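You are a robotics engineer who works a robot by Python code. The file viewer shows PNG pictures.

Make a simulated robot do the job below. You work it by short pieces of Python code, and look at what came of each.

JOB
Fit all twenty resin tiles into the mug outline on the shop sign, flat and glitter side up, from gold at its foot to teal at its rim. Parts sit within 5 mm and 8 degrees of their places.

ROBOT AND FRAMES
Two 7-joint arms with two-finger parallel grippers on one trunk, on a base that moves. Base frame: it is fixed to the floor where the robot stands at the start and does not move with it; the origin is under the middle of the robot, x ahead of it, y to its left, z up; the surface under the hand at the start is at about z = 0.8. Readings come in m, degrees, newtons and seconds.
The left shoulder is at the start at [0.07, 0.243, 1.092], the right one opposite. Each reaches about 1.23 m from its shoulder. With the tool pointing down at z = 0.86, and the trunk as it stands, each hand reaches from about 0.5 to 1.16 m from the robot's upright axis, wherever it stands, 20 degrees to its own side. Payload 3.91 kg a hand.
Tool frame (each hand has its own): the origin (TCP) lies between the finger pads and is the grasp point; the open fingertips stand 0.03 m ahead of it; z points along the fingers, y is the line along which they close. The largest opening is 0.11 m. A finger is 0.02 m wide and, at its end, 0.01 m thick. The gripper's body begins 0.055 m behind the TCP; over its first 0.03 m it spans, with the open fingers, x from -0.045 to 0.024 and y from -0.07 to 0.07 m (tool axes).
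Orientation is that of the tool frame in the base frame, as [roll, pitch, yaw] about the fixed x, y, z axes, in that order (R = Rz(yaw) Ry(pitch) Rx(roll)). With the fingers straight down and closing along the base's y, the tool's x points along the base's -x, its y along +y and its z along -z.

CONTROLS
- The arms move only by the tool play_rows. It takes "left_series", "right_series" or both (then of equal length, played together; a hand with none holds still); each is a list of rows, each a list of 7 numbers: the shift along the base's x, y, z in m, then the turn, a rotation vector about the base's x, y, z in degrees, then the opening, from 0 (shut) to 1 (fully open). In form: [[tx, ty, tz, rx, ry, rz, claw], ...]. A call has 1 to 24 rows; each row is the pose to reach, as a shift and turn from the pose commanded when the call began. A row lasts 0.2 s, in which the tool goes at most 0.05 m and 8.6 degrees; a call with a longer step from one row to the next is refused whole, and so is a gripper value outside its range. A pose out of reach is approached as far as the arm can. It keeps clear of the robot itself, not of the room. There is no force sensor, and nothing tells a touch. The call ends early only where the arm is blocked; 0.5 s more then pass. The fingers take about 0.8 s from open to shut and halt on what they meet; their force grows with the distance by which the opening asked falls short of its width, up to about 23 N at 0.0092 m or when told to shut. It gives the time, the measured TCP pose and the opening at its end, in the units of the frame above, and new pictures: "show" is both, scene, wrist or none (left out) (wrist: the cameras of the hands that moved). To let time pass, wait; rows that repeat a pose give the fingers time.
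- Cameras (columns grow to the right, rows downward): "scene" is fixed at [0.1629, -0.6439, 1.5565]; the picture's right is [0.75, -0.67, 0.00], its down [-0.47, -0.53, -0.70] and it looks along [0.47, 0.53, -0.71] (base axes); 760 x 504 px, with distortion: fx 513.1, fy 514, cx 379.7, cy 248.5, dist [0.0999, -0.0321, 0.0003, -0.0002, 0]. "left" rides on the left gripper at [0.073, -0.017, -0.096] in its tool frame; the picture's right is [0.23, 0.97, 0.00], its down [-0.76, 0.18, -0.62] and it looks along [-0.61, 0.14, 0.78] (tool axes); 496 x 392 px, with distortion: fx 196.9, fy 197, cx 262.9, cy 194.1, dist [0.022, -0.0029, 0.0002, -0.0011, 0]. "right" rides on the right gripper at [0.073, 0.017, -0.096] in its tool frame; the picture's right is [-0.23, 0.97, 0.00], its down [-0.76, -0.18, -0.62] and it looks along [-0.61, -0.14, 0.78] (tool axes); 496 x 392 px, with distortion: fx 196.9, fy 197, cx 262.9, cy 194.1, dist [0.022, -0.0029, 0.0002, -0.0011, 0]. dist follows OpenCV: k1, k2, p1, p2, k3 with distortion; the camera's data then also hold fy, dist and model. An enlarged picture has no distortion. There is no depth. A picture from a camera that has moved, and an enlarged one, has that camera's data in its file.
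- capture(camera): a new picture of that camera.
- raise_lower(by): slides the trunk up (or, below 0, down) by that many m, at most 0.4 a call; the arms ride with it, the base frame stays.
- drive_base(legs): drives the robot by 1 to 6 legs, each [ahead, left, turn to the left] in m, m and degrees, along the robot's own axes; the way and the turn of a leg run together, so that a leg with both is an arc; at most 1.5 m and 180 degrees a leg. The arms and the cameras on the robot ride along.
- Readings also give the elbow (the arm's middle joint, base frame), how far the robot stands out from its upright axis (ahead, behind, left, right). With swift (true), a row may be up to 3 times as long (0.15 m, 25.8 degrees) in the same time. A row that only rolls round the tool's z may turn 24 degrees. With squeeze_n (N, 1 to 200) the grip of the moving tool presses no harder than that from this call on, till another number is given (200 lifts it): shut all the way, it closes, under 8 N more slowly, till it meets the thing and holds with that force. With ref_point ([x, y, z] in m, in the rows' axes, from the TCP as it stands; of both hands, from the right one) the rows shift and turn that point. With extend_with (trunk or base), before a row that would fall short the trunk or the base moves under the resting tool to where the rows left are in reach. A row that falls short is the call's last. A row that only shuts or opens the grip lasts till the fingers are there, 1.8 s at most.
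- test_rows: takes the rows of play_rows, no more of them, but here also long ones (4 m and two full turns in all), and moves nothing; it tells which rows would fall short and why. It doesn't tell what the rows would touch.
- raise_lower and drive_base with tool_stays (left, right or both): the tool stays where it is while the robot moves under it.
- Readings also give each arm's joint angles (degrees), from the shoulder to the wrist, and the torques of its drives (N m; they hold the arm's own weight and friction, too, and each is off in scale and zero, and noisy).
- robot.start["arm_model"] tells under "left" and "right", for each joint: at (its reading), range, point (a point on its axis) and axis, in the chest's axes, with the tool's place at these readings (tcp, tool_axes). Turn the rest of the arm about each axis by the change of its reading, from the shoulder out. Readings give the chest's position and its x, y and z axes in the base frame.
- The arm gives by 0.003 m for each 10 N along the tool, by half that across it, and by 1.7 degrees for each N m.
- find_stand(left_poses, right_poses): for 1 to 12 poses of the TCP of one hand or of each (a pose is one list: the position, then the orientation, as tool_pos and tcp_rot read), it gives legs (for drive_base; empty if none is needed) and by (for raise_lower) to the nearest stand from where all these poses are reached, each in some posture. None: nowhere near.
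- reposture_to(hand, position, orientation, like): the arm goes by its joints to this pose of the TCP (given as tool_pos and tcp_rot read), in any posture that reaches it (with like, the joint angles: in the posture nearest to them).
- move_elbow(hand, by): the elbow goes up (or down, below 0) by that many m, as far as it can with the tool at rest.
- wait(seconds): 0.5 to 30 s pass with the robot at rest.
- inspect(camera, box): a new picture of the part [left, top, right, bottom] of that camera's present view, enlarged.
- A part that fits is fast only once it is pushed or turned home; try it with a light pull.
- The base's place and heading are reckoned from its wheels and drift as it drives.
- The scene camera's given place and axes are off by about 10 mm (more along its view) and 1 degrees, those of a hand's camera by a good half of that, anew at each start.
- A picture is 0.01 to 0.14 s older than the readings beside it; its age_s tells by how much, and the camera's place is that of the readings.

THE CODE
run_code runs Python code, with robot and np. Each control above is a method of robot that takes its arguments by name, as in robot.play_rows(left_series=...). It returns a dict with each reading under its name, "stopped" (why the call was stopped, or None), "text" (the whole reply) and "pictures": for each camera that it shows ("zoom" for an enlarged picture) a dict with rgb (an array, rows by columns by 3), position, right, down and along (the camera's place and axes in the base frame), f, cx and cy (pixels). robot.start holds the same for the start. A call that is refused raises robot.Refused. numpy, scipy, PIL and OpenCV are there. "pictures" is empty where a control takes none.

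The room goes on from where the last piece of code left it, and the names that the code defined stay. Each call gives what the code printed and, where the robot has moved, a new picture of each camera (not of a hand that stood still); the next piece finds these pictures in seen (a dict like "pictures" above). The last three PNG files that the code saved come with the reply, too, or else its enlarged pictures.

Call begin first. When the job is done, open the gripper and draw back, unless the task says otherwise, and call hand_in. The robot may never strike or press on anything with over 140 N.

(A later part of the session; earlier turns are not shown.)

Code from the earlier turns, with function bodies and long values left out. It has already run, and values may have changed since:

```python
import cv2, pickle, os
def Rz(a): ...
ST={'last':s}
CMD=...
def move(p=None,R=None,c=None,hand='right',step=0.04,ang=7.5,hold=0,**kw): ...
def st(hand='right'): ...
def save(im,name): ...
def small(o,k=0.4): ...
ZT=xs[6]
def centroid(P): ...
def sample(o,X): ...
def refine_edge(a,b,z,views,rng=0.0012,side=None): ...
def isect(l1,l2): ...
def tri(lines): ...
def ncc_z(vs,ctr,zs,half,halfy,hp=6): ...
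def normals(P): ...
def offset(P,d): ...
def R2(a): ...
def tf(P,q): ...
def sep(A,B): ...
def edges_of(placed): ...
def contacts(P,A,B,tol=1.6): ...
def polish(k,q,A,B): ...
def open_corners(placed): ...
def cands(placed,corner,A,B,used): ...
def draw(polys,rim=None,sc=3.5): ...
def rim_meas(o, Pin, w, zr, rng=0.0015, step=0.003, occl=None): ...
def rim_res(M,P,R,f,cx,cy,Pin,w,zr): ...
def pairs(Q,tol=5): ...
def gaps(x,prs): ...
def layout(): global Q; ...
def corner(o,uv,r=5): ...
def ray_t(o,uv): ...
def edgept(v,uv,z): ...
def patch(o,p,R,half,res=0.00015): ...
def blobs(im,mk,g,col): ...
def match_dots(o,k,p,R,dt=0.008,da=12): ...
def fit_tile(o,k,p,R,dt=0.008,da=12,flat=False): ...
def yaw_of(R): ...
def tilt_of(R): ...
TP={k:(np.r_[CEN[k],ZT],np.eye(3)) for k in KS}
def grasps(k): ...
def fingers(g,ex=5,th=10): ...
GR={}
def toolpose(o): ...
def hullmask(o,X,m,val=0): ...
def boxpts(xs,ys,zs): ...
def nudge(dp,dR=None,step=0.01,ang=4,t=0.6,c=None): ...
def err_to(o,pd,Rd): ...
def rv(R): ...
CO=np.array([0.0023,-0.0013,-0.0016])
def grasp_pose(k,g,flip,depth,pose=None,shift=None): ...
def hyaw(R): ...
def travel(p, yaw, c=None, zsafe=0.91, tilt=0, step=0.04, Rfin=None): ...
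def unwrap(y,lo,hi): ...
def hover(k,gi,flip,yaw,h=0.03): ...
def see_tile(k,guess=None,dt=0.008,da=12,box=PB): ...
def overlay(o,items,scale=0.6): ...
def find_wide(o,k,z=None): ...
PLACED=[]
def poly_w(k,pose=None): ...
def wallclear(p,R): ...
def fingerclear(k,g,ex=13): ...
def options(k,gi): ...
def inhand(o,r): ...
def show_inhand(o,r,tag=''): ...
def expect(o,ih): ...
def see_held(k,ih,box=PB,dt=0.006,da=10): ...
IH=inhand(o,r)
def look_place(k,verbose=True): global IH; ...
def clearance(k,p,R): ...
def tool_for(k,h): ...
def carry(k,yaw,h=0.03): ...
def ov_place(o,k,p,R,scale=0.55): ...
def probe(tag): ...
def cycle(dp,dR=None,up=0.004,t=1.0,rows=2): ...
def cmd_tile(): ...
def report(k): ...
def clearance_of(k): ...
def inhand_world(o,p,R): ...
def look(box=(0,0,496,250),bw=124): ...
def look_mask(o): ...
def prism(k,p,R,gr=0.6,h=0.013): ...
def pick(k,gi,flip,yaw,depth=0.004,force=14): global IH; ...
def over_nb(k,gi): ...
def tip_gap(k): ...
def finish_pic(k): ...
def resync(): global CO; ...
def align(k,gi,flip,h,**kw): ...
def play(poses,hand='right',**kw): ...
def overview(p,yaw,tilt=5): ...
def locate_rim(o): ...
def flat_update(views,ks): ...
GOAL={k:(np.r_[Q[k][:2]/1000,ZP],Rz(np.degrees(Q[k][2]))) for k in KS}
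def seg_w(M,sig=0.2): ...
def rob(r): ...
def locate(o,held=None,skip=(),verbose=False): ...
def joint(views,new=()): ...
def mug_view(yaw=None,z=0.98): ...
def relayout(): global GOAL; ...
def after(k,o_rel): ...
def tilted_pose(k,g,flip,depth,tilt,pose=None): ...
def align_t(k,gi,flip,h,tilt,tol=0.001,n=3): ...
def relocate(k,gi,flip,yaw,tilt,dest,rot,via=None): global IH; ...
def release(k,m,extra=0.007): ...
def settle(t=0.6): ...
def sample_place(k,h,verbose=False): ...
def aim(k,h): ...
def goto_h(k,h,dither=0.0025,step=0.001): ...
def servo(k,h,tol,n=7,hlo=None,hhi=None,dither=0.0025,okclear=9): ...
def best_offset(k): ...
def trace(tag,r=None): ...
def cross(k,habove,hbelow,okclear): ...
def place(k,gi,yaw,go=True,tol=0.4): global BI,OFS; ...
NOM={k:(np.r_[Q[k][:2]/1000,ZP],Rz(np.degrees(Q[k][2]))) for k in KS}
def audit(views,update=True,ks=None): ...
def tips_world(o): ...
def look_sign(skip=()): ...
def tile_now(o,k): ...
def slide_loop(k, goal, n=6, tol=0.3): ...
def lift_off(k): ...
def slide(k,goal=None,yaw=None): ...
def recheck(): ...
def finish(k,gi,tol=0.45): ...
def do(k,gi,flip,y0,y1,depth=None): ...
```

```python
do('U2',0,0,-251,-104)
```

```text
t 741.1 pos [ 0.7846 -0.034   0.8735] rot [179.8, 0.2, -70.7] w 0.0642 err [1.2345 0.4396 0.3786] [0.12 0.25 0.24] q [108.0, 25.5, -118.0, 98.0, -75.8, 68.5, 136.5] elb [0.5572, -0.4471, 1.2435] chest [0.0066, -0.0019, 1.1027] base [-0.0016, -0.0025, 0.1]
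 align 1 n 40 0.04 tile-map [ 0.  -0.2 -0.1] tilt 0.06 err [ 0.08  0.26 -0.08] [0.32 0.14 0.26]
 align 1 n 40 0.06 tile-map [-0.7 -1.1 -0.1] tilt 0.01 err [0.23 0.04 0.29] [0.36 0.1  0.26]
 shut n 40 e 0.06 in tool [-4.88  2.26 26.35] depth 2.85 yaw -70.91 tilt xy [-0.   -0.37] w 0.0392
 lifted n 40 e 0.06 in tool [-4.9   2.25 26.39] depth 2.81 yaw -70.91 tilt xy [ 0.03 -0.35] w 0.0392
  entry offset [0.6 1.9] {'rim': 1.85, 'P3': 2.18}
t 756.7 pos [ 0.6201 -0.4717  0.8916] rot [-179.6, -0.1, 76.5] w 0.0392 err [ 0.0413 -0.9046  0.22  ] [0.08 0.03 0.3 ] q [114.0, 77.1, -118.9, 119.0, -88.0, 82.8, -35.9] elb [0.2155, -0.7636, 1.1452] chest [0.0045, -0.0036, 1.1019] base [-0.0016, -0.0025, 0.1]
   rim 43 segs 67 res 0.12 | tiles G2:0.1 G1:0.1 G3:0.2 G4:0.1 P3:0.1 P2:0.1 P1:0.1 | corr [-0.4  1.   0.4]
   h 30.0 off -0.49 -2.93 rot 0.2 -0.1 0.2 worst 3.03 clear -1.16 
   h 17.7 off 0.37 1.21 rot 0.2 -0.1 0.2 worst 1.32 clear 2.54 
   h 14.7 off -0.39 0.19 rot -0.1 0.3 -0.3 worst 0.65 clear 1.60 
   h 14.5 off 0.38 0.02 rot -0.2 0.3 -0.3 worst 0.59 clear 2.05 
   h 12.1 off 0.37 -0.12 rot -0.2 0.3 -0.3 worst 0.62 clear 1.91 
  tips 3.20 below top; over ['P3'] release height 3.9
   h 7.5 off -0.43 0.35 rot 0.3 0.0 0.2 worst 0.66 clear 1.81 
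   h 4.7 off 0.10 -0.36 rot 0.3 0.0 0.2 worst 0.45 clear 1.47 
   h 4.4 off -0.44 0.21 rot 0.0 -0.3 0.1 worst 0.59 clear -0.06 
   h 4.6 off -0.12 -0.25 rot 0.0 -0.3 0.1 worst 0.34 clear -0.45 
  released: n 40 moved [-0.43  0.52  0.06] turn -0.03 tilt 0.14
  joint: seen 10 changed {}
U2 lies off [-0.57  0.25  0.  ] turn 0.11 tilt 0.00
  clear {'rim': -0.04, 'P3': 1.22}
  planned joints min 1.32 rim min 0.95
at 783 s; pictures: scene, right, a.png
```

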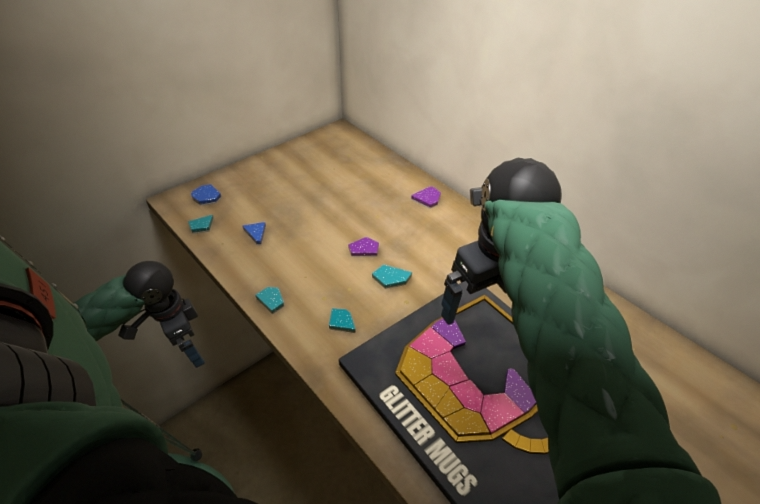

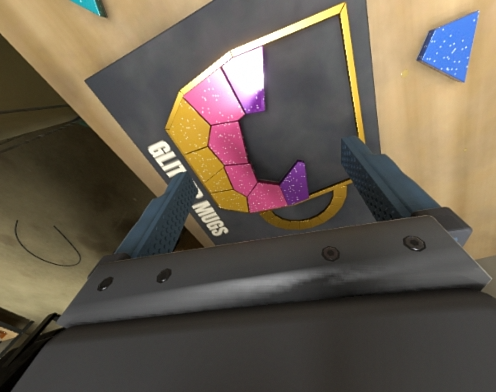

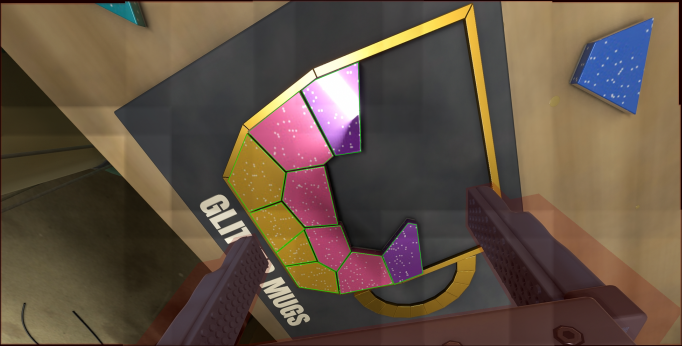

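```python
try: relocate('U1',1,1,-7,-10,(0.76,-0.15),0)
except Exception as e:
    save(small(ST['o'],0.5),'a.png'); raise
options('U1',1)
do('U1',1,0,-187,-108)
```

```text
t 790.4 pos [ 0.869  -0.0306  0.8715] rot [-179.8, 9.7, 173.5] w 0.0782 err [-1.616   0.0743 -1.1778] [-0.16  0.32  0.01] q [101.2, 24.5, -110.4, 89.4, -89.3, 71.3, -108.9] elb [0.5707, -0.4349, 1.192] chest [0.006, 0.0001, 1.1047] base [-0.0016, -0.0025, 0.1]
 align 1 n 49 0.05 tile-map [ 0.2  0.1 -0.9] err [-0.47 -0.03  0.04] [ 0.1  -0.23  0.  ]
 align 1 n 49 0.04 tile-map [0.5 0.9 0.1] err [-0.65 -0.33 -0.57] [ 0.14 -0.25  0.01]
 shut w 0.0521 52.3 tilt 0.4211528438226144
 lifted slip 0.003349384281568375 z 0.8339682047330598
 above table 5.358404002714701 0.32984273858296315
 at table 1.0514035193104343
U1 now at [ 0.7606 -0.1512  0.8145] 0.1375595433141588 tilt 0.026378408229335078
U1 1 flip 0 pick [ 0.756 -0.154  0.839] [-186.] place [-108.] wall (89, 455) fing (np.float64(56.4), 'T2')
U1 1 flip 1 pick [ 0.756 -0.154  0.839] [-6.] place [-288.] wall (137, 457) fing (np.float64(56.4), 'T2')
t 820.2 pos [ 0.755  -0.1537  0.8732] rot [-179.8, 0.1, -6.0] w 0.0783 err [-1.4313  0.2658  0.0786] [0.21 0.08 0.41] q [109.8, 37.9, -119.8, 105.7, -79.1, 69.5, 67.8] elb [0.4931, -0.5491, 1.2344] chest [0.0061, -0.0028, 1.1017] base [-0.0016, -0.0025, 0.1]
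 align 1 n 49 0.04 tile-map [-1.1 -0.6 -0. ] tilt 0.16 err [-0.27  0.43 -0.25] [-0.1  -0.19  0.03]
 align 2 n 49 0.06 tile-map [ 0.2  0.9 -1.2] tilt 0.0 err [0.24 0.16 0.13] [-0.23 -0.13  0.03]
 shut n 49 e 0.06 in tool [ 3.52 -3.19 26.19] depth 3.01 yaw -6.39 tilt xy [ 0.07 -0.05] w 0.0521
 lifted n 49 e 0.06 in tool [ 3.51 -3.19 26.21] depth 2.99 yaw -6.39 tilt xy [ 0.08 -0.06] w 0.0521
  entry offset [ 1.8 -0.8] {'P4': 3.44, 'P2': 3.67, 'P1': 1.51, 'U3': 1.55}
t 834.4 pos [ 0.6092 -0.3938  0.8918] rot [-179.7, -0.1, 71.9] w 0.0521 err [-1.3351 -0.345   0.6282] [ 0.1   0.22 -0.03] q [115.8, 71.2, -121.7, 123.9, -87.3, 79.6, -21.9] elb [0.2612, -0.7458, 1.1736] chest [0.0045, -0.0036, 1.1019] base [-0.0016, -0.0025, 0.1]
   rim 120 segs 1267 res 0.05 | tiles G2:0.1 G1:0.0 G4:0.1 P3:0.1 P4:0.1 P2:0.1 P1:0.0 U3:0.2 U2:0.1 | corr [-0.3  1.1  0.5]
   h 30.5 off -3.07 0.79 rot 0.1 0.1 0.1 worst 3.23 clear 0.40 
   h 17.7 off 1.02 -0.13 rot 0.1 0.1 0.1 worst 1.07 clear 1.36 
   h 14.2 off 0.78 -0.07 rot 0.1 0.1 0.1 worst 0.83 clear 1.37 
   h 14.1 off 0.44 0.05 rot 0.1 0.1 0.1 worst 0.48 clear 1.36 
   h 11.4 off 0.43 -0.11 rot 0.1 0.1 0.1 worst 0.49 clear 1.52 
  tips 3.11 below top; over ['P2'] release height 3.8
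   h 4.5 off 0.51 0.29 rot 0.1 0.1 0.1 worst 0.63 clear 0.88 
   h 4.5 off 0.23 0.43 rot -0.1 -0.2 -0.5 worst 0.72 clear 0.91 
   h 4.4 off -0.37 -0.44 rot -0.1 -0.2 -0.5 worst 0.84 clear 0.53 
   h 3.8 off 0.03 0.42 rot -0.1 -0.2 0.1 worst 0.45 clear 0.90 
  released: n 49 moved [ 0.2  -0.22  0.07] turn 0.01 tilt 0.08
  joint: seen 11 changed {'P2': 0.18, 'U3': 0.23}
U1 lies off [0.21 0.26 0.  ] turn 0.10 tilt 0.00
  clear {'P4': 2.05, 'P2': 1.82, 'P1': 1.18, 'U3': 1.18}
  planned joints min 1.29 rim min 0.94
at 861 s; pictures: scene, right, a.png
```

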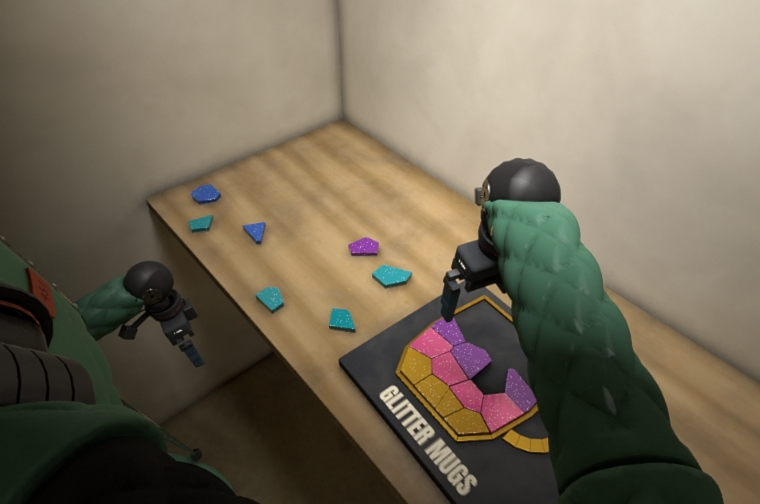

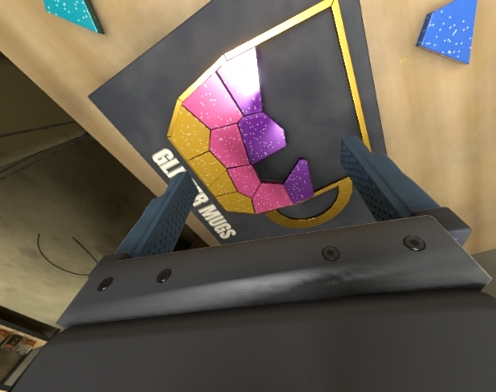

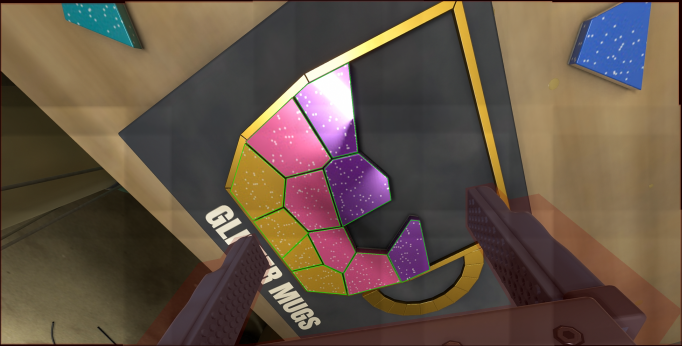

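```python
do('U4',0,1,-114,-254)
for kk,gi_ in (('B4',0),('B4',1),('B2',2),('B2',0),('B3',0),('B3',1),('B1',0),('B1',3),('B1',5)): options(kk,gi_)
```

```text
t 864.1 pos [ 0.6613 -0.0606  0.8742] rot [-179.8, -0.4, 66.3] w 0.0873 err [-0.1242 -0.546   1.0786] [ 0.45  0.02 -0.02] q [109.2, 33.2, -116.5, 116.1, -82.1, 68.9, 11.5] elb [0.5216, -0.5094, 1.2393] chest [0.0056, -0.002, 1.1003] base [-0.0016, -0.0025, 0.1]
 align 1 n 27 0.07 tile-map [ 0.4  0.7 -0.2] tilt 0.12 err [-0.2   0.34  0.2 ] [-0.28 -0.11 -0.02]
 align 1 n 27 0.06 tile-map [ 0.1 -1.   0.1] tilt 0.22 err [ 0.1  -0.37  0.11] [-0.44  0.02 -0.01]
 shut n 27 e 0.09 in tool [ 0.13 -0.53 26.31] depth 2.89 yaw 66.34 tilt xy [ 0.07 -0.04] w 0.0619
 lifted n 27 e 0.09 in tool [ 0.13 -0.52 26.3 ] depth 2.90 yaw 66.35 tilt xy [ 0.03 -0.01] w 0.0619
  entry offset [0.1 0. ] {'P3': 1.73, 'P1': 1.6, 'U2': 1.61, 'U1': 1.7}
t 880.0 pos [ 0.6035 -0.4359  0.8914] rot [180.0, 0.0, -73.3] w 0.0619 err [-0.6755 -1.0915  0.1348] [0.03 0.02 0.24] q [116.3, 75.5, -121.8, 123.0, -88.3, 81.3, 118.9] elb [0.2287, -0.7576, 1.1596] chest [0.0039, -0.0035, 1.1013] base [-0.0016, -0.0025, 0.1]
   rim 108 segs 47 res 0.06 | tiles G1:0.1 P3:0.1 P4:0.1 P2:0.1 P1:0.1 U3:0.1 U2:0.1 U1:0.1 | corr [ 0.3  0.1 -0.3]
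   h 30.4 off -0.98 -0.15 rot 0.1 -0.0 0.2 worst 1.08 clear 0.67 
   h 17.8 off 0.41 -0.23 rot 0.2 -0.0 -0.3 worst 0.64 clear 1.07 
   h 14.4 off 0.47 0.28 rot 0.2 0.0 -0.3 worst 0.70 clear 1.49 
   h 14.3 off 0.35 0.10 rot -0.1 -0.3 0.2 worst 0.46 clear 1.50 
   h 11.3 off 0.61 -0.30 rot -0.1 -0.3 0.2 worst 0.78 clear 1.14 
  tips 3.04 below top; over ['P1', 'P3'] release height 3.7
   h 4.1 off -0.12 -0.10 rot -0.1 -0.3 0.2 worst 0.28 clear 1.41 
  released: n 22 moved [ 0.14 -0.77  0.19] turn -0.45 tilt 0.11
  joint: seen 11 changed {}
U4 lies off [ 0.02 -0.8   0.  ] turn -0.27 tilt 0.00
  clear {'P3': 0.96, 'P1': 1.56, 'U2': 0.88, 'U1': 2.61}
  planned joints min 1.30 rim min 0.94
B4 0 flip 0 pick [ 0.835 -0.397  0.839] [-228.] place [-295.] wall (39, 692) fing (np.float64(60.3), 'B3')
B4 0 flip 1 pick [ 0.835 -0.397  0.839] [-48.] place [-115.] wall (27, 672) fing (np.float64(60.3), 'B3')
B4 1 flip 0 pick [ 0.825 -0.401  0.839] [-99.] place [-166.] wall (46, 677) fing (np.float64(98.9), 'B3')
B4 1 flip 1 pick [ 0.825 -0.401  0.839] [-279.   81.] place [14.] wall (43, 723) fing (np.float64(98.9), 'B3')
B2 2 flip 0 pick [0.52  0.116 0.839] [-27.] place [-178.] wall (354, 179) fing (np.float64(83.8), 'T1')
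B2 2 flip 1 pick [0.52  0.116 0.839] [-207.] place [2.] wall (334, 176) fing (np.float64(83.8), 'T1')
B2 0 flip 0 pick [0.526 0.132 0.839] [-273.   87.] place [-64.] wall (347, 194) fing (np.float64(56.5), 'T1')
B2 0 flip 1 pick [0.526 0.132 0.839] [-93.] place [-244.] wall (347, 143) fing (np.float64(56.5), 'T1')
B3 0 flip 0 pick [ 0.853 -0.262  0.839] [-207.] place [14.] wall (1, 554) fing (np.float64(74.6), 'B4')
B3 0 flip 1 pick [ 0.853 -0.262  0.839] [-27.] place [-166.] wall (20, 556) fing (np.float64(74.6), 'B4')
B3 1 flip 0 pick [ 0.857 -0.269  0.839] [-111.] place [-250.] wall (12, 550) fing (np.float64(92.0), 'B4')
B3 1 flip 1 pick [ 0.857 -0.269  0.839] [69.] place [-70.] wall (6, 578) fing (np.float64(92.0), 'B4')
B1 0 flip 0 pick [0.501 0.3   0.839] [11.] place [-254.] wall (388, -2) fing (np.float64(29.2), 'T1')
B1 0 flip 1 pick [0.501 0.3   0.839] [-169.] place [-74.] wall (337, 1) fing (np.float64(29.2), 'T1')
B1 3 flip 0 pick [0.503 0.304 0.839] [-204.] place [-108.] wall (349, -11) fing (np.float64(31.1), 'T1')
B1 3 flip 1 pick [0.503 0.304 0.839] [-24.] place [-288.] wall (373, -5) fing (np.float64(31.1), 'T1')
B1 5 flip 0 pick [0.499 0.309 0.839] [-92.] place [4.] wall (375, -33) fing (np.float64(65.9), 'T1')
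B1 5 flip 1 pick [0.499 0.309 0.839] [-272.   88.] place [-176.] wall (374, 17) fing (np.float64(65.9), 'T1')
at 899 s; pictures: scene, right, a.png
```

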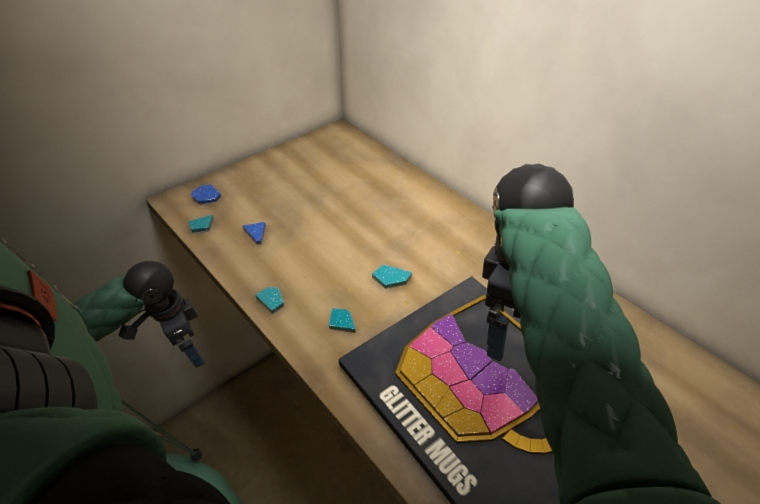

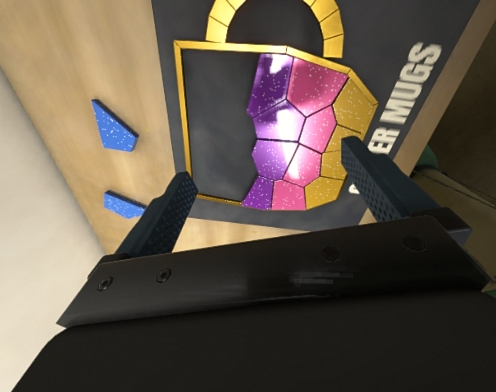

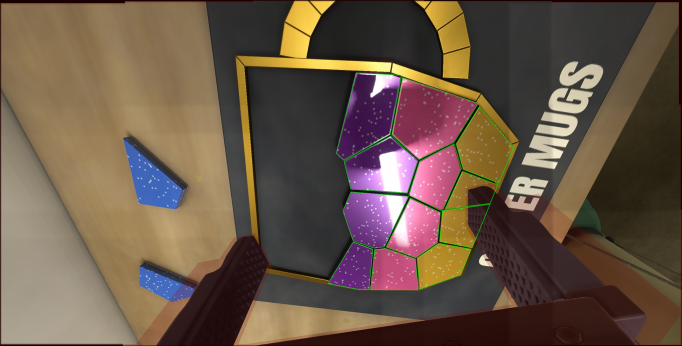

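```python
do('B3',0,1,-27,-166)
```

```text
t 907.8 pos [ 0.8533 -0.2628  0.8734] rot [-179.7, -0.4, 152.5] w 0.0649 err [ 0.1172 -1.1357  0.2786] [-0.08  0.49 -0.14] q [101.4, 43.1, -110.1, 91.5, -81.9, 77.8, -106.4] elb [0.4811, -0.5851, 1.1703] chest [0.0067, -0.0013, 1.1002] base [-0.0016, -0.0025, 0.1]
 align 1 n 32 0.05 tile-map [-0.5  0.5  0.2] tilt 0.08 err [-0.15  0.08  0.84] [ 0.04 -0.53 -0.37]
 align 1 n 33 0.05 tile-map [ 1.3 -0.   0.2] tilt 0.09 err [ 0.13 -0.57 -0.23] [ 0.3  -0.15  0.14]
 shut n 32 e 0.05 in tool [-10.6   -2.67  25.17] depth 4.03 yaw 152.84 tilt xy [ 0.48 -0.16] w 0.0381
 lifted n 32 e 0.05 in tool [-10.6   -2.67  25.17] depth 4.03 yaw 152.84 tilt xy [ 0.47 -0.16] w 0.0381
  entry offset [1.1 0.3] {'U3': 3.22, 'U1': 2.61}
t 923.0 pos [ 0.6753 -0.3724  0.8912] rot [-179.3, -0.5, 13.8] w 0.0381 err [ 1.2045 -0.1655  0.9825] [ 0.53  0.1  -0.13] q [112.1, 64.5, -118.8, 116.2, -85.4, 77.3, 35.0] elb [0.3203, -0.7163, 1.1836] chest [0.0039, -0.0046, 1.1016] base [-0.0016, -0.0025, 0.1]
   rim 126 segs 067 res 0.06 | tiles P2:0.0 U2:0.1 U1:0.1 | corr [-0.   0.7  0.4]
   h 30.1 off -0.42 -0.61 rot 0.5 -0.0 0.0 worst 0.76 clear 2.02 
   h 18.2 off -0.51 -0.08 rot -0.1 0.0 0.0 worst 0.51 clear 2.11 
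   h 14.6 off -0.16 -0.52 rot -0.1 0.0 0.0 worst 0.57 clear 2.30 
   h 10.9 off -0.51 0.18 rot -0.1 -0.1 -0.0 worst 0.55 clear 2.20 
  tips 4.20 below top; over [] release height -0.1
   h 0.2 off -0.19 0.30 rot -0.0 0.0 -0.0 worst 0.37 clear 1.40 
  released: n 33 moved [-0.03  0.    0.2 ] turn 0.07 tilt 0.08
  joint: seen 13 changed {}
B3 lies off [-0.3   0.33  0.  ] turn 0.09 tilt 0.00
  clear {'U3': 1.96, 'U1': 1.31}
  planned joints min 1.31 rim min 0.96
at 941 s; pictures: scene, right, a.png
```

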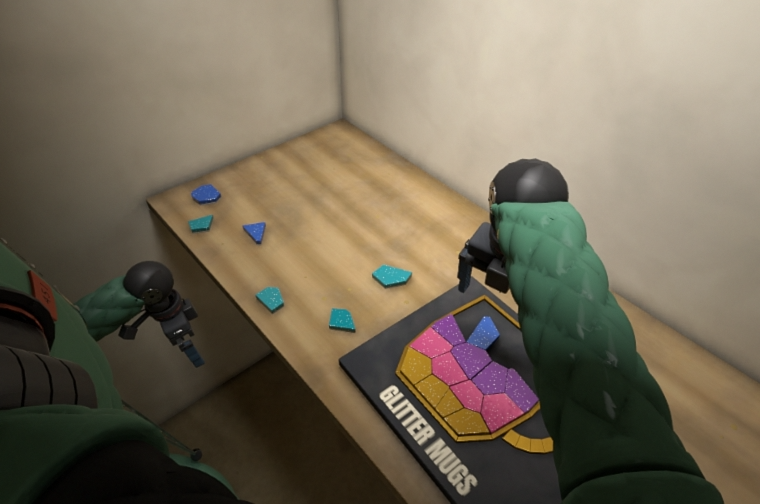

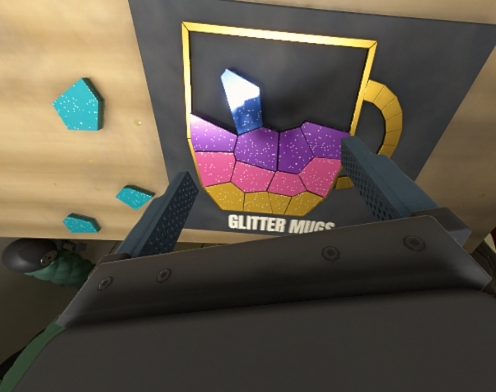

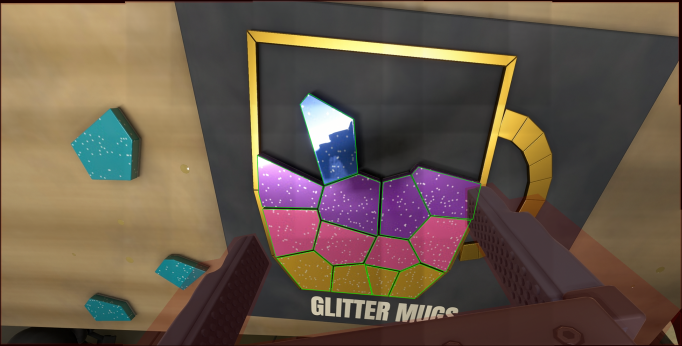

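```python
do('B4',0,1,-48,-115)
```

```text
t 946.4 pos [ 0.8364 -0.398   0.8715] rot [-179.9, -0.2, 132.4] w 0.0758 err [ 1.4375 -0.9065 -1.6214] [ 0.08  0.21 -0.1 ] q [103.9, 53.1, -113.5, 92.0, -82.0, 77.5, -96.2] elb [0.4154, -0.6569, 1.1735] chest [0.0063, -0.0027, 1.1008] base [-0.0016, -0.0025, 0.1]
 align 1 n 35 0.06 tile-map [-0.   0.7 -0.1] tilt 0.06 err [ 0.24 -0.25 -1.06] [-0.1  -0.25  0.05]
 align 1 n 35 0.06 tile-map [1.3 0.1 0.6] tilt 0.05 err [-0.38  0.01  0.02] [-0.12 -0.23  0.04]
 shut n 34 e 0.06 in tool [ 0.27 -6.68 26.47] depth 2.73 yaw 132.46 tilt xy [ 0.19 -0.03] w 0.0495
 lifted n 34 e 0.06 in tool [ 0.27 -6.67 26.46] depth 2.74 yaw 132.45 tilt xy [ 0.18 -0.04] w 0.0495
  entry offset [-0.5 -0.3] {'rim': 1.37, 'U3': 1.22, 'U1': 1.93, 'B3': 1.26}
t 959.0 pos [ 0.668  -0.3387  0.8921] rot [-179.8, -0.4, 65.1] w 0.0495 err [ 1.1266 -0.6986  0.6805] [0.27 0.05 0.29] q [109.2, 62.6, -115.5, 118.1, -86.1, 78.3, -11.9] elb [0.3396, -0.7037, 1.1829] chest [0.004, -0.0031, 1.1039] base [-0.0016, -0.0025, 0.1]
   rim 139 segs 027 res 0.07 | tiles G2:0.1 P4:0.1 U3:0.1 U1:0.1 U4:0.0 B3:0.1 | corr [-0.4 -0.5 -0.2]
   h 30.2 off 0.01 -0.19 rot 0.3 0.1 0.3 worst 0.38 clear 0.95 
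   h 17.1 off 0.33 0.47 rot 0.1 -0.1 -0.2 worst 0.65 clear 0.90 
   h 15.0 off 0.65 0.08 rot 0.1 -0.2 -0.2 worst 0.75 clear 1.10 
   h 14.1 off 0.88 -0.10 rot -0.3 0.3 -0.2 worst 0.99 clear 0.86 
   h 14.3 off -0.38 0.17 rot -0.2 0.2 -0.2 worst 0.55 clear 0.72 
   h 14.7 off -0.09 -0.28 rot 0.2 -0.0 0.3 worst 0.47 clear 0.86 
   h 11.3 off -0.22 -0.39 rot 0.2 0.0 0.3 worst 0.58 clear 0.78 
  tips 2.80 below top; over ['B3', 'U3'] release height 3.5
   h 7.3 off 0.44 0.13 rot 0.2 0.1 -0.2 worst 0.53 clear 1.21 
   h 6.8 off 0.15 0.20 rot 0.2 0.1 -0.2 worst 0.31 clear 1.19 
   h 4.8 off 0.21 0.02 rot 0.2 0.1 -0.2 worst 0.30 clear 1.16 
   h 3.2 off -0.50 0.06 rot -0.1 -0.2 -0.1 worst 0.58 clear 1.02 
   h 3.8 off -0.90 0.15 rot -0.2 0.0 0.2 worst 1.01 clear 0.58 
   h 3.5 off 0.10 -0.28 rot -0.2 0.1 0.2 worst 0.44 clear 1.06 
  released: n 34 moved [ 0.5  0.1 -0.2] turn -0.28 tilt 0.15
  joint: seen 14 changed {'U3': 0.23, 'B3': 0.46, 'B4': 0.14}
B4 lies off [ 0.7  -0.25  0.  ] turn -0.12 tilt 0.00
  clear {'rim': 1.16, 'U3': 2.31, 'U1': 3.04, 'B3': 1.44}
  planned joints min 1.31 rim min 0.67
at 993 s; pictures: scene, right, a.png
```

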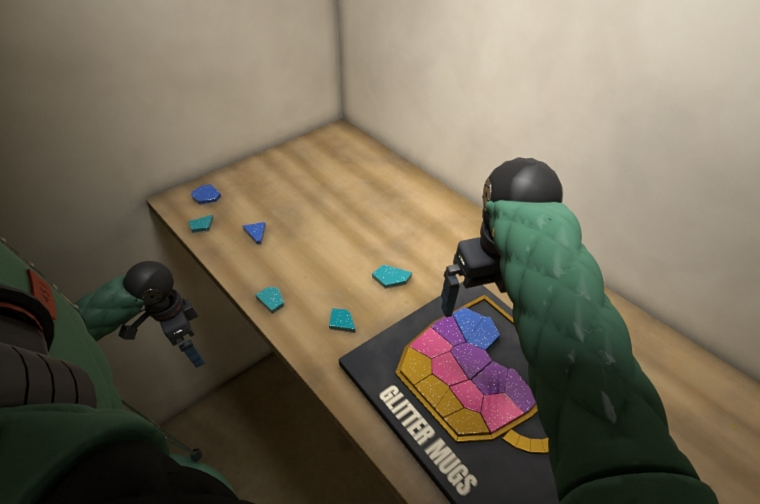

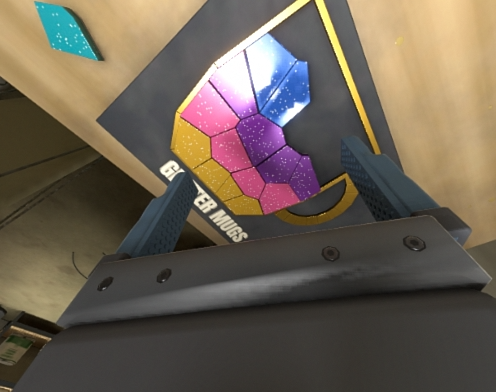

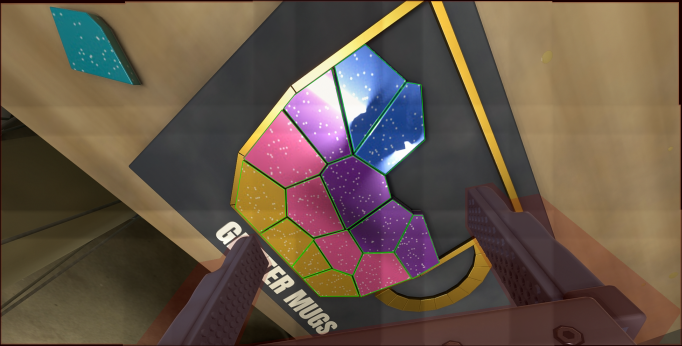

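```python
do('B2',2,1,-207,2)
```

```text
t 998.3 pos [0.5194 0.1168 0.8725] rot [-179.9, -0.1, -26.4] w 0.0818 err [-0.1351  0.3447 -0.6214] [ 0.04 -0.13  0.24] q [109.0, 14.2, -111.8, 122.0, -82.9, 66.3, 129.3] elb [0.5801, -0.3417, 1.2604] chest [0.0062, 0.0003, 1.1015] base [-0.0016, -0.0025, 0.1]
 align 1 n 23 0.07 tile-map [-0.6  0.7  0.8] tilt 0.17 err [-0.19 -0.32 -0.03] [-0.06  0.05  0.26]
 align 1 n 23 0.08 tile-map [ 0.6  0.1 -0.5] tilt 0.26 err [ 0.05  0.79 -0.08] [-0.06  0.1  -0.25]
 shut n 23 e 0.09 in tool [-4.19 -7.19 26.45] depth 2.75 yaw -26.54 tilt xy [0.05 0.11] w 0.0559
 lifted n 23 e 0.10 in tool [-4.2  -7.2  26.47] depth 2.73 yaw -26.49 tilt xy [0.06 0.19] w 0.0559
  entry offset [1.1 1.6] {'rim': 2.68, 'U2': 2.52}
t 1016.1 pos [ 0.6508 -0.4758  0.8905] rot [179.9, -0.1, -177.9] w 0.056 err [ 1.1361 -0.537  -0.9632] [-0.09  0.04  0.17] q [108.6, 75.0, -113.7, 115.2, -88.2, 82.9, -143.0] elb [0.2374, -0.7567, 1.1433] chest [0.005, -0.0039, 1.1043] base [-0.0016, -0.0025, 0.1]
   rim 103 segs 0567 res 0.07 | tiles P3:0.2 U3:0.1 U2:0.1 U1:0.1 U4:0.2 B3:0.1 B4:0.1 | corr [-0.8 -0.3  1.2]
   h 29.7 off -1.16 -1.81 rot 0.0 0.2 0.3 worst 2.27 clear 0.80 
   h 17.6 off 0.17 -0.54 rot 0.1 0.2 -0.2 worst 0.64 clear 2.22 
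   h 14.4 off -0.77 0.11 rot -0.1 -0.1 -0.2 worst 0.87 clear 1.65 
   h 14.8 off -0.22 0.07 rot -0.1 0.0 0.1 worst 0.29 clear 2.35 
   h 11.5 off 0.13 -0.31 rot -0.0 -0.0 0.1 worst 0.40 clear 2.32 
  tips 2.93 below top; over ['U2', 'U4'] release height 3.6
   h 7.4 off -0.09 -0.21 rot -0.1 0.0 0.1 worst 0.29 clear 2.42 
   h 5.1 off -0.08 -0.30 rot 0.0 0.0 0.2 worst 0.36 clear 2.33 
   h 3.4 off 0.01 0.57 rot 0.0 0.0 0.2 worst 0.65 clear 1.62 
   h 4.2 off 0.47 0.07 rot 0.0 0.0 0.2 worst 0.54 clear 1.11 
   h 3.5 off -0.45 0.52 rot 0.1 0.1 -0.3 worst 0.86 clear 1.12 
   h 3.5 off 0.11 -0.10 rot 0.1 0.1 -0.3 worst 0.31 clear 1.13 
  released: n 24 moved [0.08 0.42 0.04] turn 0.16 tilt 0.21
  joint: seen 15 changed {}
B2 lies off [0.22 0.34 0.  ] turn -0.20 tilt 0.00
  clear {'rim': 1.52, 'U2': 1.88}
  planned joints min 1.28 rim min 0.71
at 1047 s; pictures: scene, right, a.png
```

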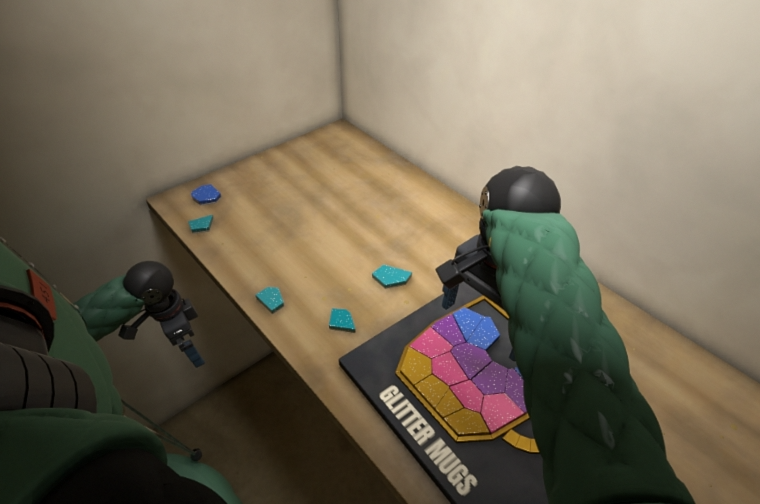

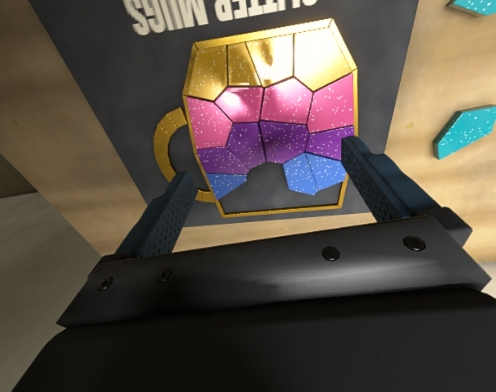

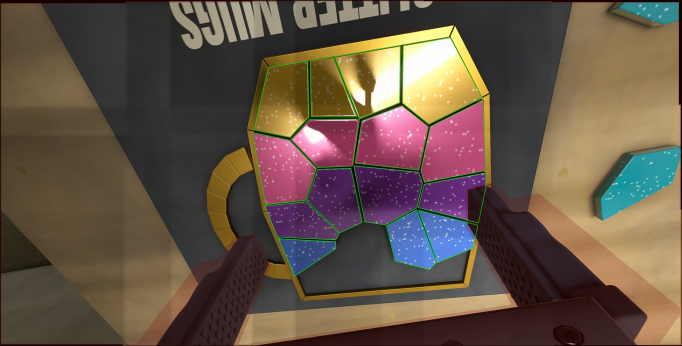

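```python
def relocate(k,gi,flip,yaw,tilt,dest,rot,via=None,mid=None):
    global IH
    g=GR[k][gi]; depth=0.0065
    pd,Rd=tilted_pose(k,g,flip,-0.03,tilt); y=hyaw(grasp_pose(k,g,flip,0)[1]); y=yaw+((y-yaw+180)%360-180); assert abs(y-yaw)<15
    c=min(1,(g['w']+26)/110)
    via=np.array([min(pd[0],0.76),min(pd[1],0.2),0.93]) if via is None else np.array(via)
    travel(via,y,c=c,Rfin=Rd); travel(pd+CO,y,Rfin=Rd); st()
    align_t(k,gi,flip,0.008,tilt,0.0015,2); o,r=align_t(k,gi,flip,-depth,tilt)
    IH=inhand(o,r)
    move(c=(g['w']+6)/110); move(c=0.0,squeeze_n=14); settle(0.6)
    o,r=see_held(k,IH); IH=inhand(o,r); w0=ST['last']['right_width']; print(' shut w',w0,round(g['w'],1),'tilt',tilt_of(r['R']))
    assert abs(w0*1000-g['w'])<3
    pc,Rc,_=CMD['right']; z0=pc[2]
    nudge(np.array([0,0,0.02]),step=0.005)
    o,r=see_held(k,IH); ih=inhand(o,r); print(' lifted slip',np.linalg.norm(ih[0]-IH[0])*1000,'z',r['p'][2]); assert np.linalg.norm(ih[0]-IH[0])<0.0015; IH=ih
    R1=Rz(rot)@Rc; p1=np.r_[dest,0]-(R1@IH[0])*[1,1,0]+[0,0,z0]
    travel(np.r_[p1[:2] if mid is None else mid,z0+0.035],y,Rfin=Rc,zsafe=z0+0.035,step=0.02)
    travel(p1+[0,0,0.035],y+rot,Rfin=R1,zsafe=z0+0.035,step=0.02)
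    nudge(np.array([0,0,-0.029]),step=0.005,t=0.9)
    o,r=see_held(k,IH); print(' above table',(r['p'][2]-ZT)*1000,tilt_of(r['R']))
    nudge(np.array([0,0,-(r['p'][2]-ZT)+0.0002]),step=0.002,t=0.9)
    o,r=see_held(k,IH); print(' at table',(r['p'][2]-ZT)*1000)
    move(c=(w0+0.012)/0.11); settle(0.6); nudge(np.array([0,0,0.03]),step=0.006,t=0.8)
    o,r=see_tile(k,(np.r_[r['p'][:2],ZT],Rz(yaw_of(r['R']))))
    TP[k]=(np.r_[r['p'][:2],ZT],Rz(yaw_of(r['R']))); print(k,'now at',r['p'],yaw_of(r['R']),'tilt',tilt_of(r['R']))
    save(overlay(o,[(k,r['p'],r['R'])],0.35),'a.png')
travel([0.52,0.12,0.95],50); st()
try: relocate('B1',5,1,88,-12,(0.58,0.12),-25,via=[0.49,0.25,0.93],mid=(0.50,0.26))
except Exception as e:
    save(small(ST['o'],0.4),'a.png'); raise
options('B1',3)
```

```text
t 1051.3 pos [0.5191 0.1183 0.9488] rot [-179.8, -0.1, -130.3] w 0.1099 err [-0.9 -1.7 -1.2] [-0.21 -0.09 -0.3 ] q [108.0, 16.7, -101.7, 121.5, -78.6, 76.1, -128.2] elb [0.5747, -0.3615, 1.2578] chest [0.006, 0.0006, 1.1007] base [-0.0016, -0.0025, 0.1]
t 1055.7 pos [0.5009 0.303  0.8724] rot [180.0, 11.9, -91.7] w 0.0797 err [ 1.9097  0.3997 -0.0834] [-0.1   0.    0.03] q [98.0, 0.8, -101.1, 109.9, -90.7, 65.9, -159.0] elb [0.6062, -0.2132, 1.1702] chest [0.0054, 0.0015, 1.1019] base [-0.0016, -0.0025, 0.1]
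 align 1 n 31 0.05 tile-map [-0.2 -0.5 -0.1] err [ 1.07  0.42 -0.83] [ 0.11  0.04 -0.05]
 align 1 n 31 0.07 tile-map [0.4 0.  0.7] err [-0.03 -0.21  0.14] [ 0.21  0.01 -0.05]
 shut w 0.053 53.4 tilt 0.12636421438955397
 lifted slip 0.005533981219413323 z 0.8333795008418233
 above table 5.6052403177758725 0.22121549461369225
 at table 0.1797471430124986
B1 now at [0.5796 0.1196 0.8134] -25.514371093836125 tilt 0.10830791995242713
B1 3 flip 0 pick [0.581 0.119 0.839] [-230.] place [-109.] wall (292, 177) fing (np.float64(134.9), 'T1')
B1 3 flip 1 pick [0.581 0.119 0.839] [-50.] place [-289.] wall (280, 154) fing (np.float64(134.9), 'T1')
at 1078 s; pictures: scene, right, a.png
```

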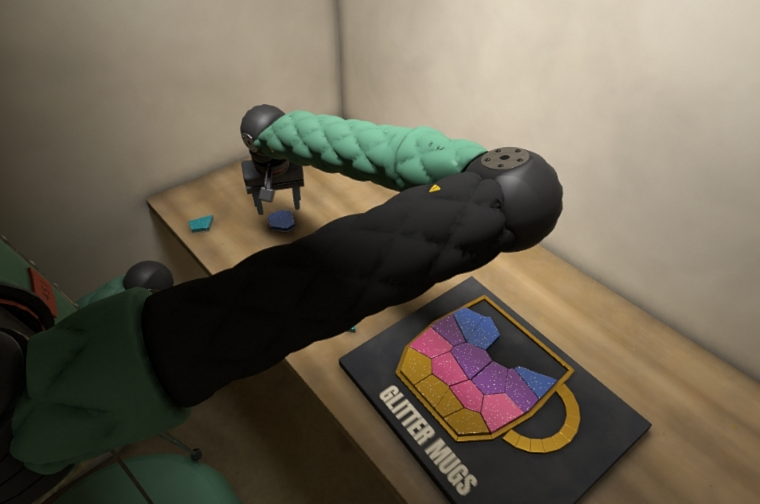

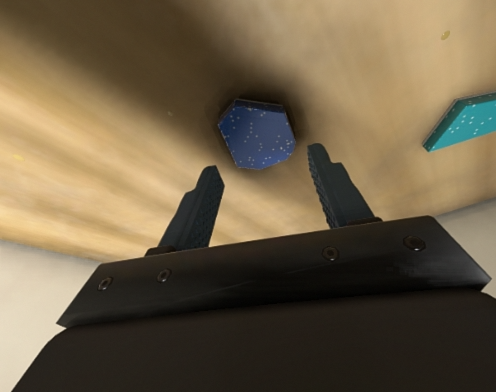

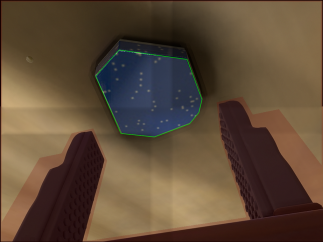

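```python
do('B1',3,0,-230,-109)
for m in ('B1','B2','B3','B4'): print(m,((TP[m][0]-NOM[m][0])*1000).round(2),'%.2f'%yaw_of(TP[m][1]@NOM[m][1].T),clearance_of(m))
for m in ('T1','T2','T3','T4'):
    print(m,clearance(m,*GOAL[m]))
    for gi_ in range(len(GR[m])): options(m,gi_)
```

```text
t 1089.5 pos [0.5804 0.1181 0.8714] rot [-180.0, -0.1, -49.6] w 0.0811 err [-1.0462 -1.2714 -1.7214] [-0.08 -0.06  0.17] q [113.8, 12.1, -117.7, 115.0, -76.6, 61.0, 143.4] elb [0.5666, -0.3247, 1.2996] chest [0.0053, 0.0006, 1.0994] base [-0.0016, -0.0025, 0.1]
 align 1 n 31 0.05 tile-map [-1.3 -0.4 -0.4] tilt 0.07 err [ 0.09 -0.32 -0.35] [ 0.06  0.04 -0.11]
 align 1 n 31 0.06 tile-map [ 0.1 -0.1 -0.3] tilt 0.14 err [-0.43 -0.16 -0.36] [ 0.05 -0.02 -0.11]
 shut n 31 e 0.07 in tool [-1.55  1.12 26.84] depth 2.36 yaw -24.20 tilt xy [ 0.07 -0.19] w 0.0548
 lifted n 31 e 0.07 in tool [-1.54  1.13 26.81] depth 2.39 yaw -24.21 tilt xy [ 0.06 -0.23] w 0.0548
  entry offset [ 1.9 -0.3] {'U2': 3.11, 'U1': 3.81, 'U4': 3.39, 'B3': 1.73, 'B2': 1.67}
t 1104.5 pos [ 0.6619 -0.4161  0.8914] rot [-179.5, -0.4, 71.5] w 0.0548 err [ 0.5298  0.5238 -0.3846] [ 0.4   0.15 -0.04] q [117.1, 67.9, -124.4, 116.2, -84.7, 77.5, -27.0] elb [0.2871, -0.7302, 1.1873] chest [0.0047, -0.0038, 1.1034] base [-0.0016, -0.0025, 0.1]
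   rim 102 segs 017 res 0.11 | tiles G2:0.1 G3:0.1 G4:0.2 P3:0.1 P4:0.1 P2:0.1 U3:0.1 U2:0.1 U1:0.0 B3:0.1 B4:0.1 B2:0.1 | corr [-0.6  0.6 -0.2]
   h 29.6 off -1.53 0.55 rot 0.4 0.3 0.1 worst 1.67 clear 1.09 
   h 17.9 off -0.26 -0.33 rot 0.1 -0.0 0.1 worst 0.47 clear 1.27 
   h 14.2 off -0.29 0.26 rot 0.1 -0.0 0.1 worst 0.43 clear 1.47 
   h 11.9 off -0.26 0.16 rot 0.1 -0.0 0.1 worst 0.35 clear 1.58 
  tips 2.53 below top; over ['U1', 'U4'] release height 3.2
   h 4.4 off 0.10 -0.33 rot 0.1 0.0 0.1 worst 0.37 clear 1.21 
   h 3.7 off -0.26 -0.24 rot 0.1 0.0 0.1 worst 0.39 clear 1.21 
  released: n 31 moved [ 0.44  0.43 -0.17] turn 0.14 tilt 0.12
  joint: seen 16 changed {'B2': 0.17}
B1 lies off [0.21 0.26 0.  ] turn 0.22 tilt 0.00
  clear {'U2': 2.52, 'U1': 1.96, 'U4': 1.88, 'B3': 1.15, 'B2': 1.94}
  planned joints min 1.31 rim min 0.72
B1 [0.17 0.28 0.  ] 0.22 {'U2': 2.52, 'U1': 1.96, 'U4': 1.88, 'B3': 1.15, 'B2': 1.94}
B2 [-0.38  0.28  0.  ] 0.07 {'rim': 1.34, 'U2': 1.95, 'B1': 1.94}
B3 [-0.11 -0.06  0.  ] -0.03 {'U3': 2.39, 'U1': 1.25, 'B4': 1.42, 'B1': 1.15}
B4 [ 0.68 -0.17  0.  ] -0.03 {'rim': 1.16, 'U3': 2.29, 'U1': 3.01, 'B3': 1.42}
T1 {'rim': 1.2, 'B1': 1.69}
T1 0 flip 0 pick [0.443 0.223 0.839] [-131.] place [-210.] wall (406, 76) fing (np.float64(211.3), 'T3')
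T1 0 flip 1 pick [0.443 0.223 0.839] [49.] place [-30.] wall (419, 73) fing (np.float64(211.3), 'T3')
T1 1 flip 0 pick [0.452 0.214 0.839] [-14.] place [-94.] wall (433, 87) fing (np.float64(197.7), 'T3')
T1 1 flip 1 pick [0.452 0.214 0.839] [-194.] place [-274.] wall (395, 82) fing (np.float64(197.7), 'T3')
T2 {'rim': 1.05, 'B1': 1.67, 'B2': 1.89}
T2 0 flip 0 pick [ 0.645 -0.149  0.839] [-207.] place [-30.] wall (209, 442) fing (np.float64(81.0), 'T4')
T2 0 flip 1 pick [ 0.645 -0.149  0.839] [-27.] place [-210.] wall (228, 444) fing (np.float64(81.0), 'T4')
T2 1 flip 0 pick [ 0.644 -0.156  0.839] [-61.] place [-244.] wall (217, 425) fing (np.float64(67.6), 'T4')
T2 1 flip 1 pick [ 0.644 -0.156  0.839] [-241.] place [-64.] wall (225, 459) fing (np.float64(67.6), 'T4')
T3 {'rim': 1.16, 'B1': 1.67, 'B3': 1.79}
T3 0 flip 0 pick [ 0.445 -0.044  0.839] [-267.   93.] place [-94.] wall (429, 370) fing (np.float64(96.5), 'T4')
T3 0 flip 1 pick [ 0.445 -0.044  0.839] [-87.] place [-274.] wall (428, 318) fing (np.float64(96.5), 'T4')
T3 1 flip 0 pick [ 0.442 -0.052  0.839] [-177.] place [-4.] wall (400, 357) fing (np.float64(72.7), 'T4')
T3 1 flip 1 pick [ 0.442 -0.052  0.839] [3.] place [-184.] wall (453, 356) fing (np.float64(72.7), 'T4')
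T4 {'rim': 0.72, 'B3': 1.58, 'B4': 1.31}
T4 0 flip 0 pick [ 0.512 -0.176  0.839] [-232.] place [-10.] wall (361, 473) fing (np.float64(68.6), 'T2')
T4 0 flip 1 pick [ 0.512 -0.176  0.839] [-52.] place [-190.] wall (349, 448) fing (np.float64(68.6), 'T2')
T4 1 flip 0 pick [ 0.508 -0.172  0.839] [-229.] place [-7.] wall (366, 467) fing (np.float64(76.0), 'T2')
T4 1 flip 1 pick [ 0.508 -0.172  0.839] [-49.] place [-187.] wall (354, 445) fing (np.float64(76.0), 'T2')
T4 2 flip 0 pick [ 0.504 -0.18   0.839] [-115.] place [-253.] wall (362, 464) fing (np.float64(74.1), 'T2')
T4 2 flip 1 pick [ 0.504 -0.18   0.839] [65.] place [-73.] wall (358, 485) fing (np.float64(74.1), 'T2')
T4 3 flip 0 pick [ 0.506 -0.173  0.839] [-86.] place [-224.] wall (365, 446) fing (np.float64(70.1), 'T2')
T4 3 flip 1 pick [ 0.506 -0.173  0.839] [-266.   94.] place [-44.] wall (367, 499) fing (np.float64(70.1), 'T2')
at 1125 s; pictures: scene, right, a.png
```

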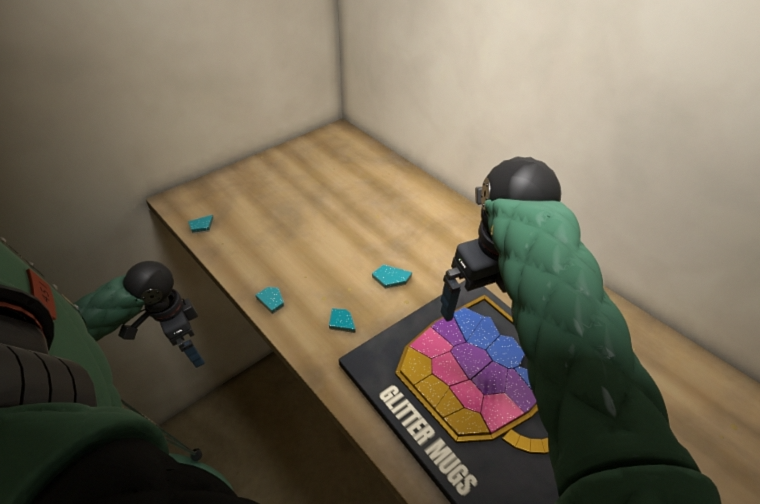

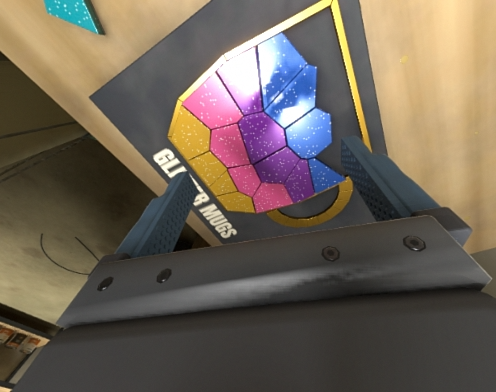

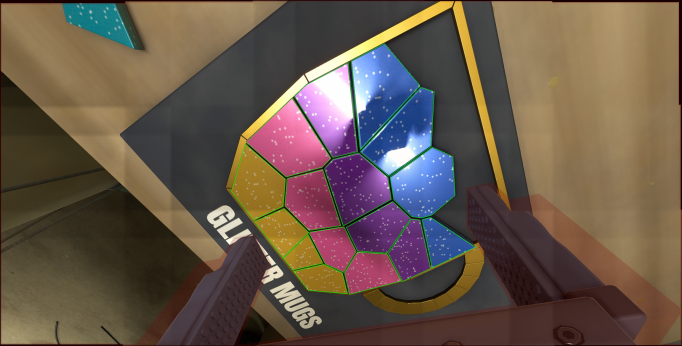

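```python
slide('B4',(NOM['B4'][0]+[-0.0006,0,0],NOM['B4'][1]),-100)
slide('B1',(NOM['B1'][0]+[-0.0006,0,0],NOM['B1'][1]),-100)
recheck(); finish_pic('B1')
for m in ('T1','T2','T3','T4'): print(m,clearance(m,*GOAL[m]))
```

```text
tile err [-1.38  0.19] 0.05 worst 1.42 tip z -0.07 11
  tile err [-0.94 -0.15] 0.03 worst 0.97 tip z -0.09 11
  tile err [0.21 0.03] 0.05 worst 0.24 tip z 0.03 11
  after lifting [-0.04 -0.09  0.15] tilt 0.10
B4 vs nominal [-0.86 -0.13  0.  ] -0.03 {'rim': 1.36, 'U3': 0.88, 'U1': 1.67, 'B3': 1.82}
  tile err [-0.82 -0.28] -0.21 worst 0.97 tip z 0.09 7
  tile err [-0.27  0.46] 0.26 worst 0.67 tip z 0.11 7
  tile err [0.18 0.15] 0.11 worst 0.29 tip z 0.11 7
  after lifting [-0.05 -0.16 -0.14] tilt 0.08
B1 vs nominal [-0.83 -0.31  0.  ] -0.11 {'U2': 1.41, 'U1': 1.3, 'U4': 0.82, 'B2': 1.18, 'B3': 1.55}
  joint: seen 16 changed {}
  planned joints min 1.21 rim min 1.01
T1 {'rim': 1.57, 'B1': 2.14}
T2 {'rim': 1.01, 'B2': 1.79, 'B1': 1.65}
T3 {'rim': 1.42, 'B3': 1.7, 'B1': 2.37}
T4 {'rim': 1.16, 'B3': 1.21, 'B4': 2.24}
at 1161 s; pictures: scene, right, a.png
```

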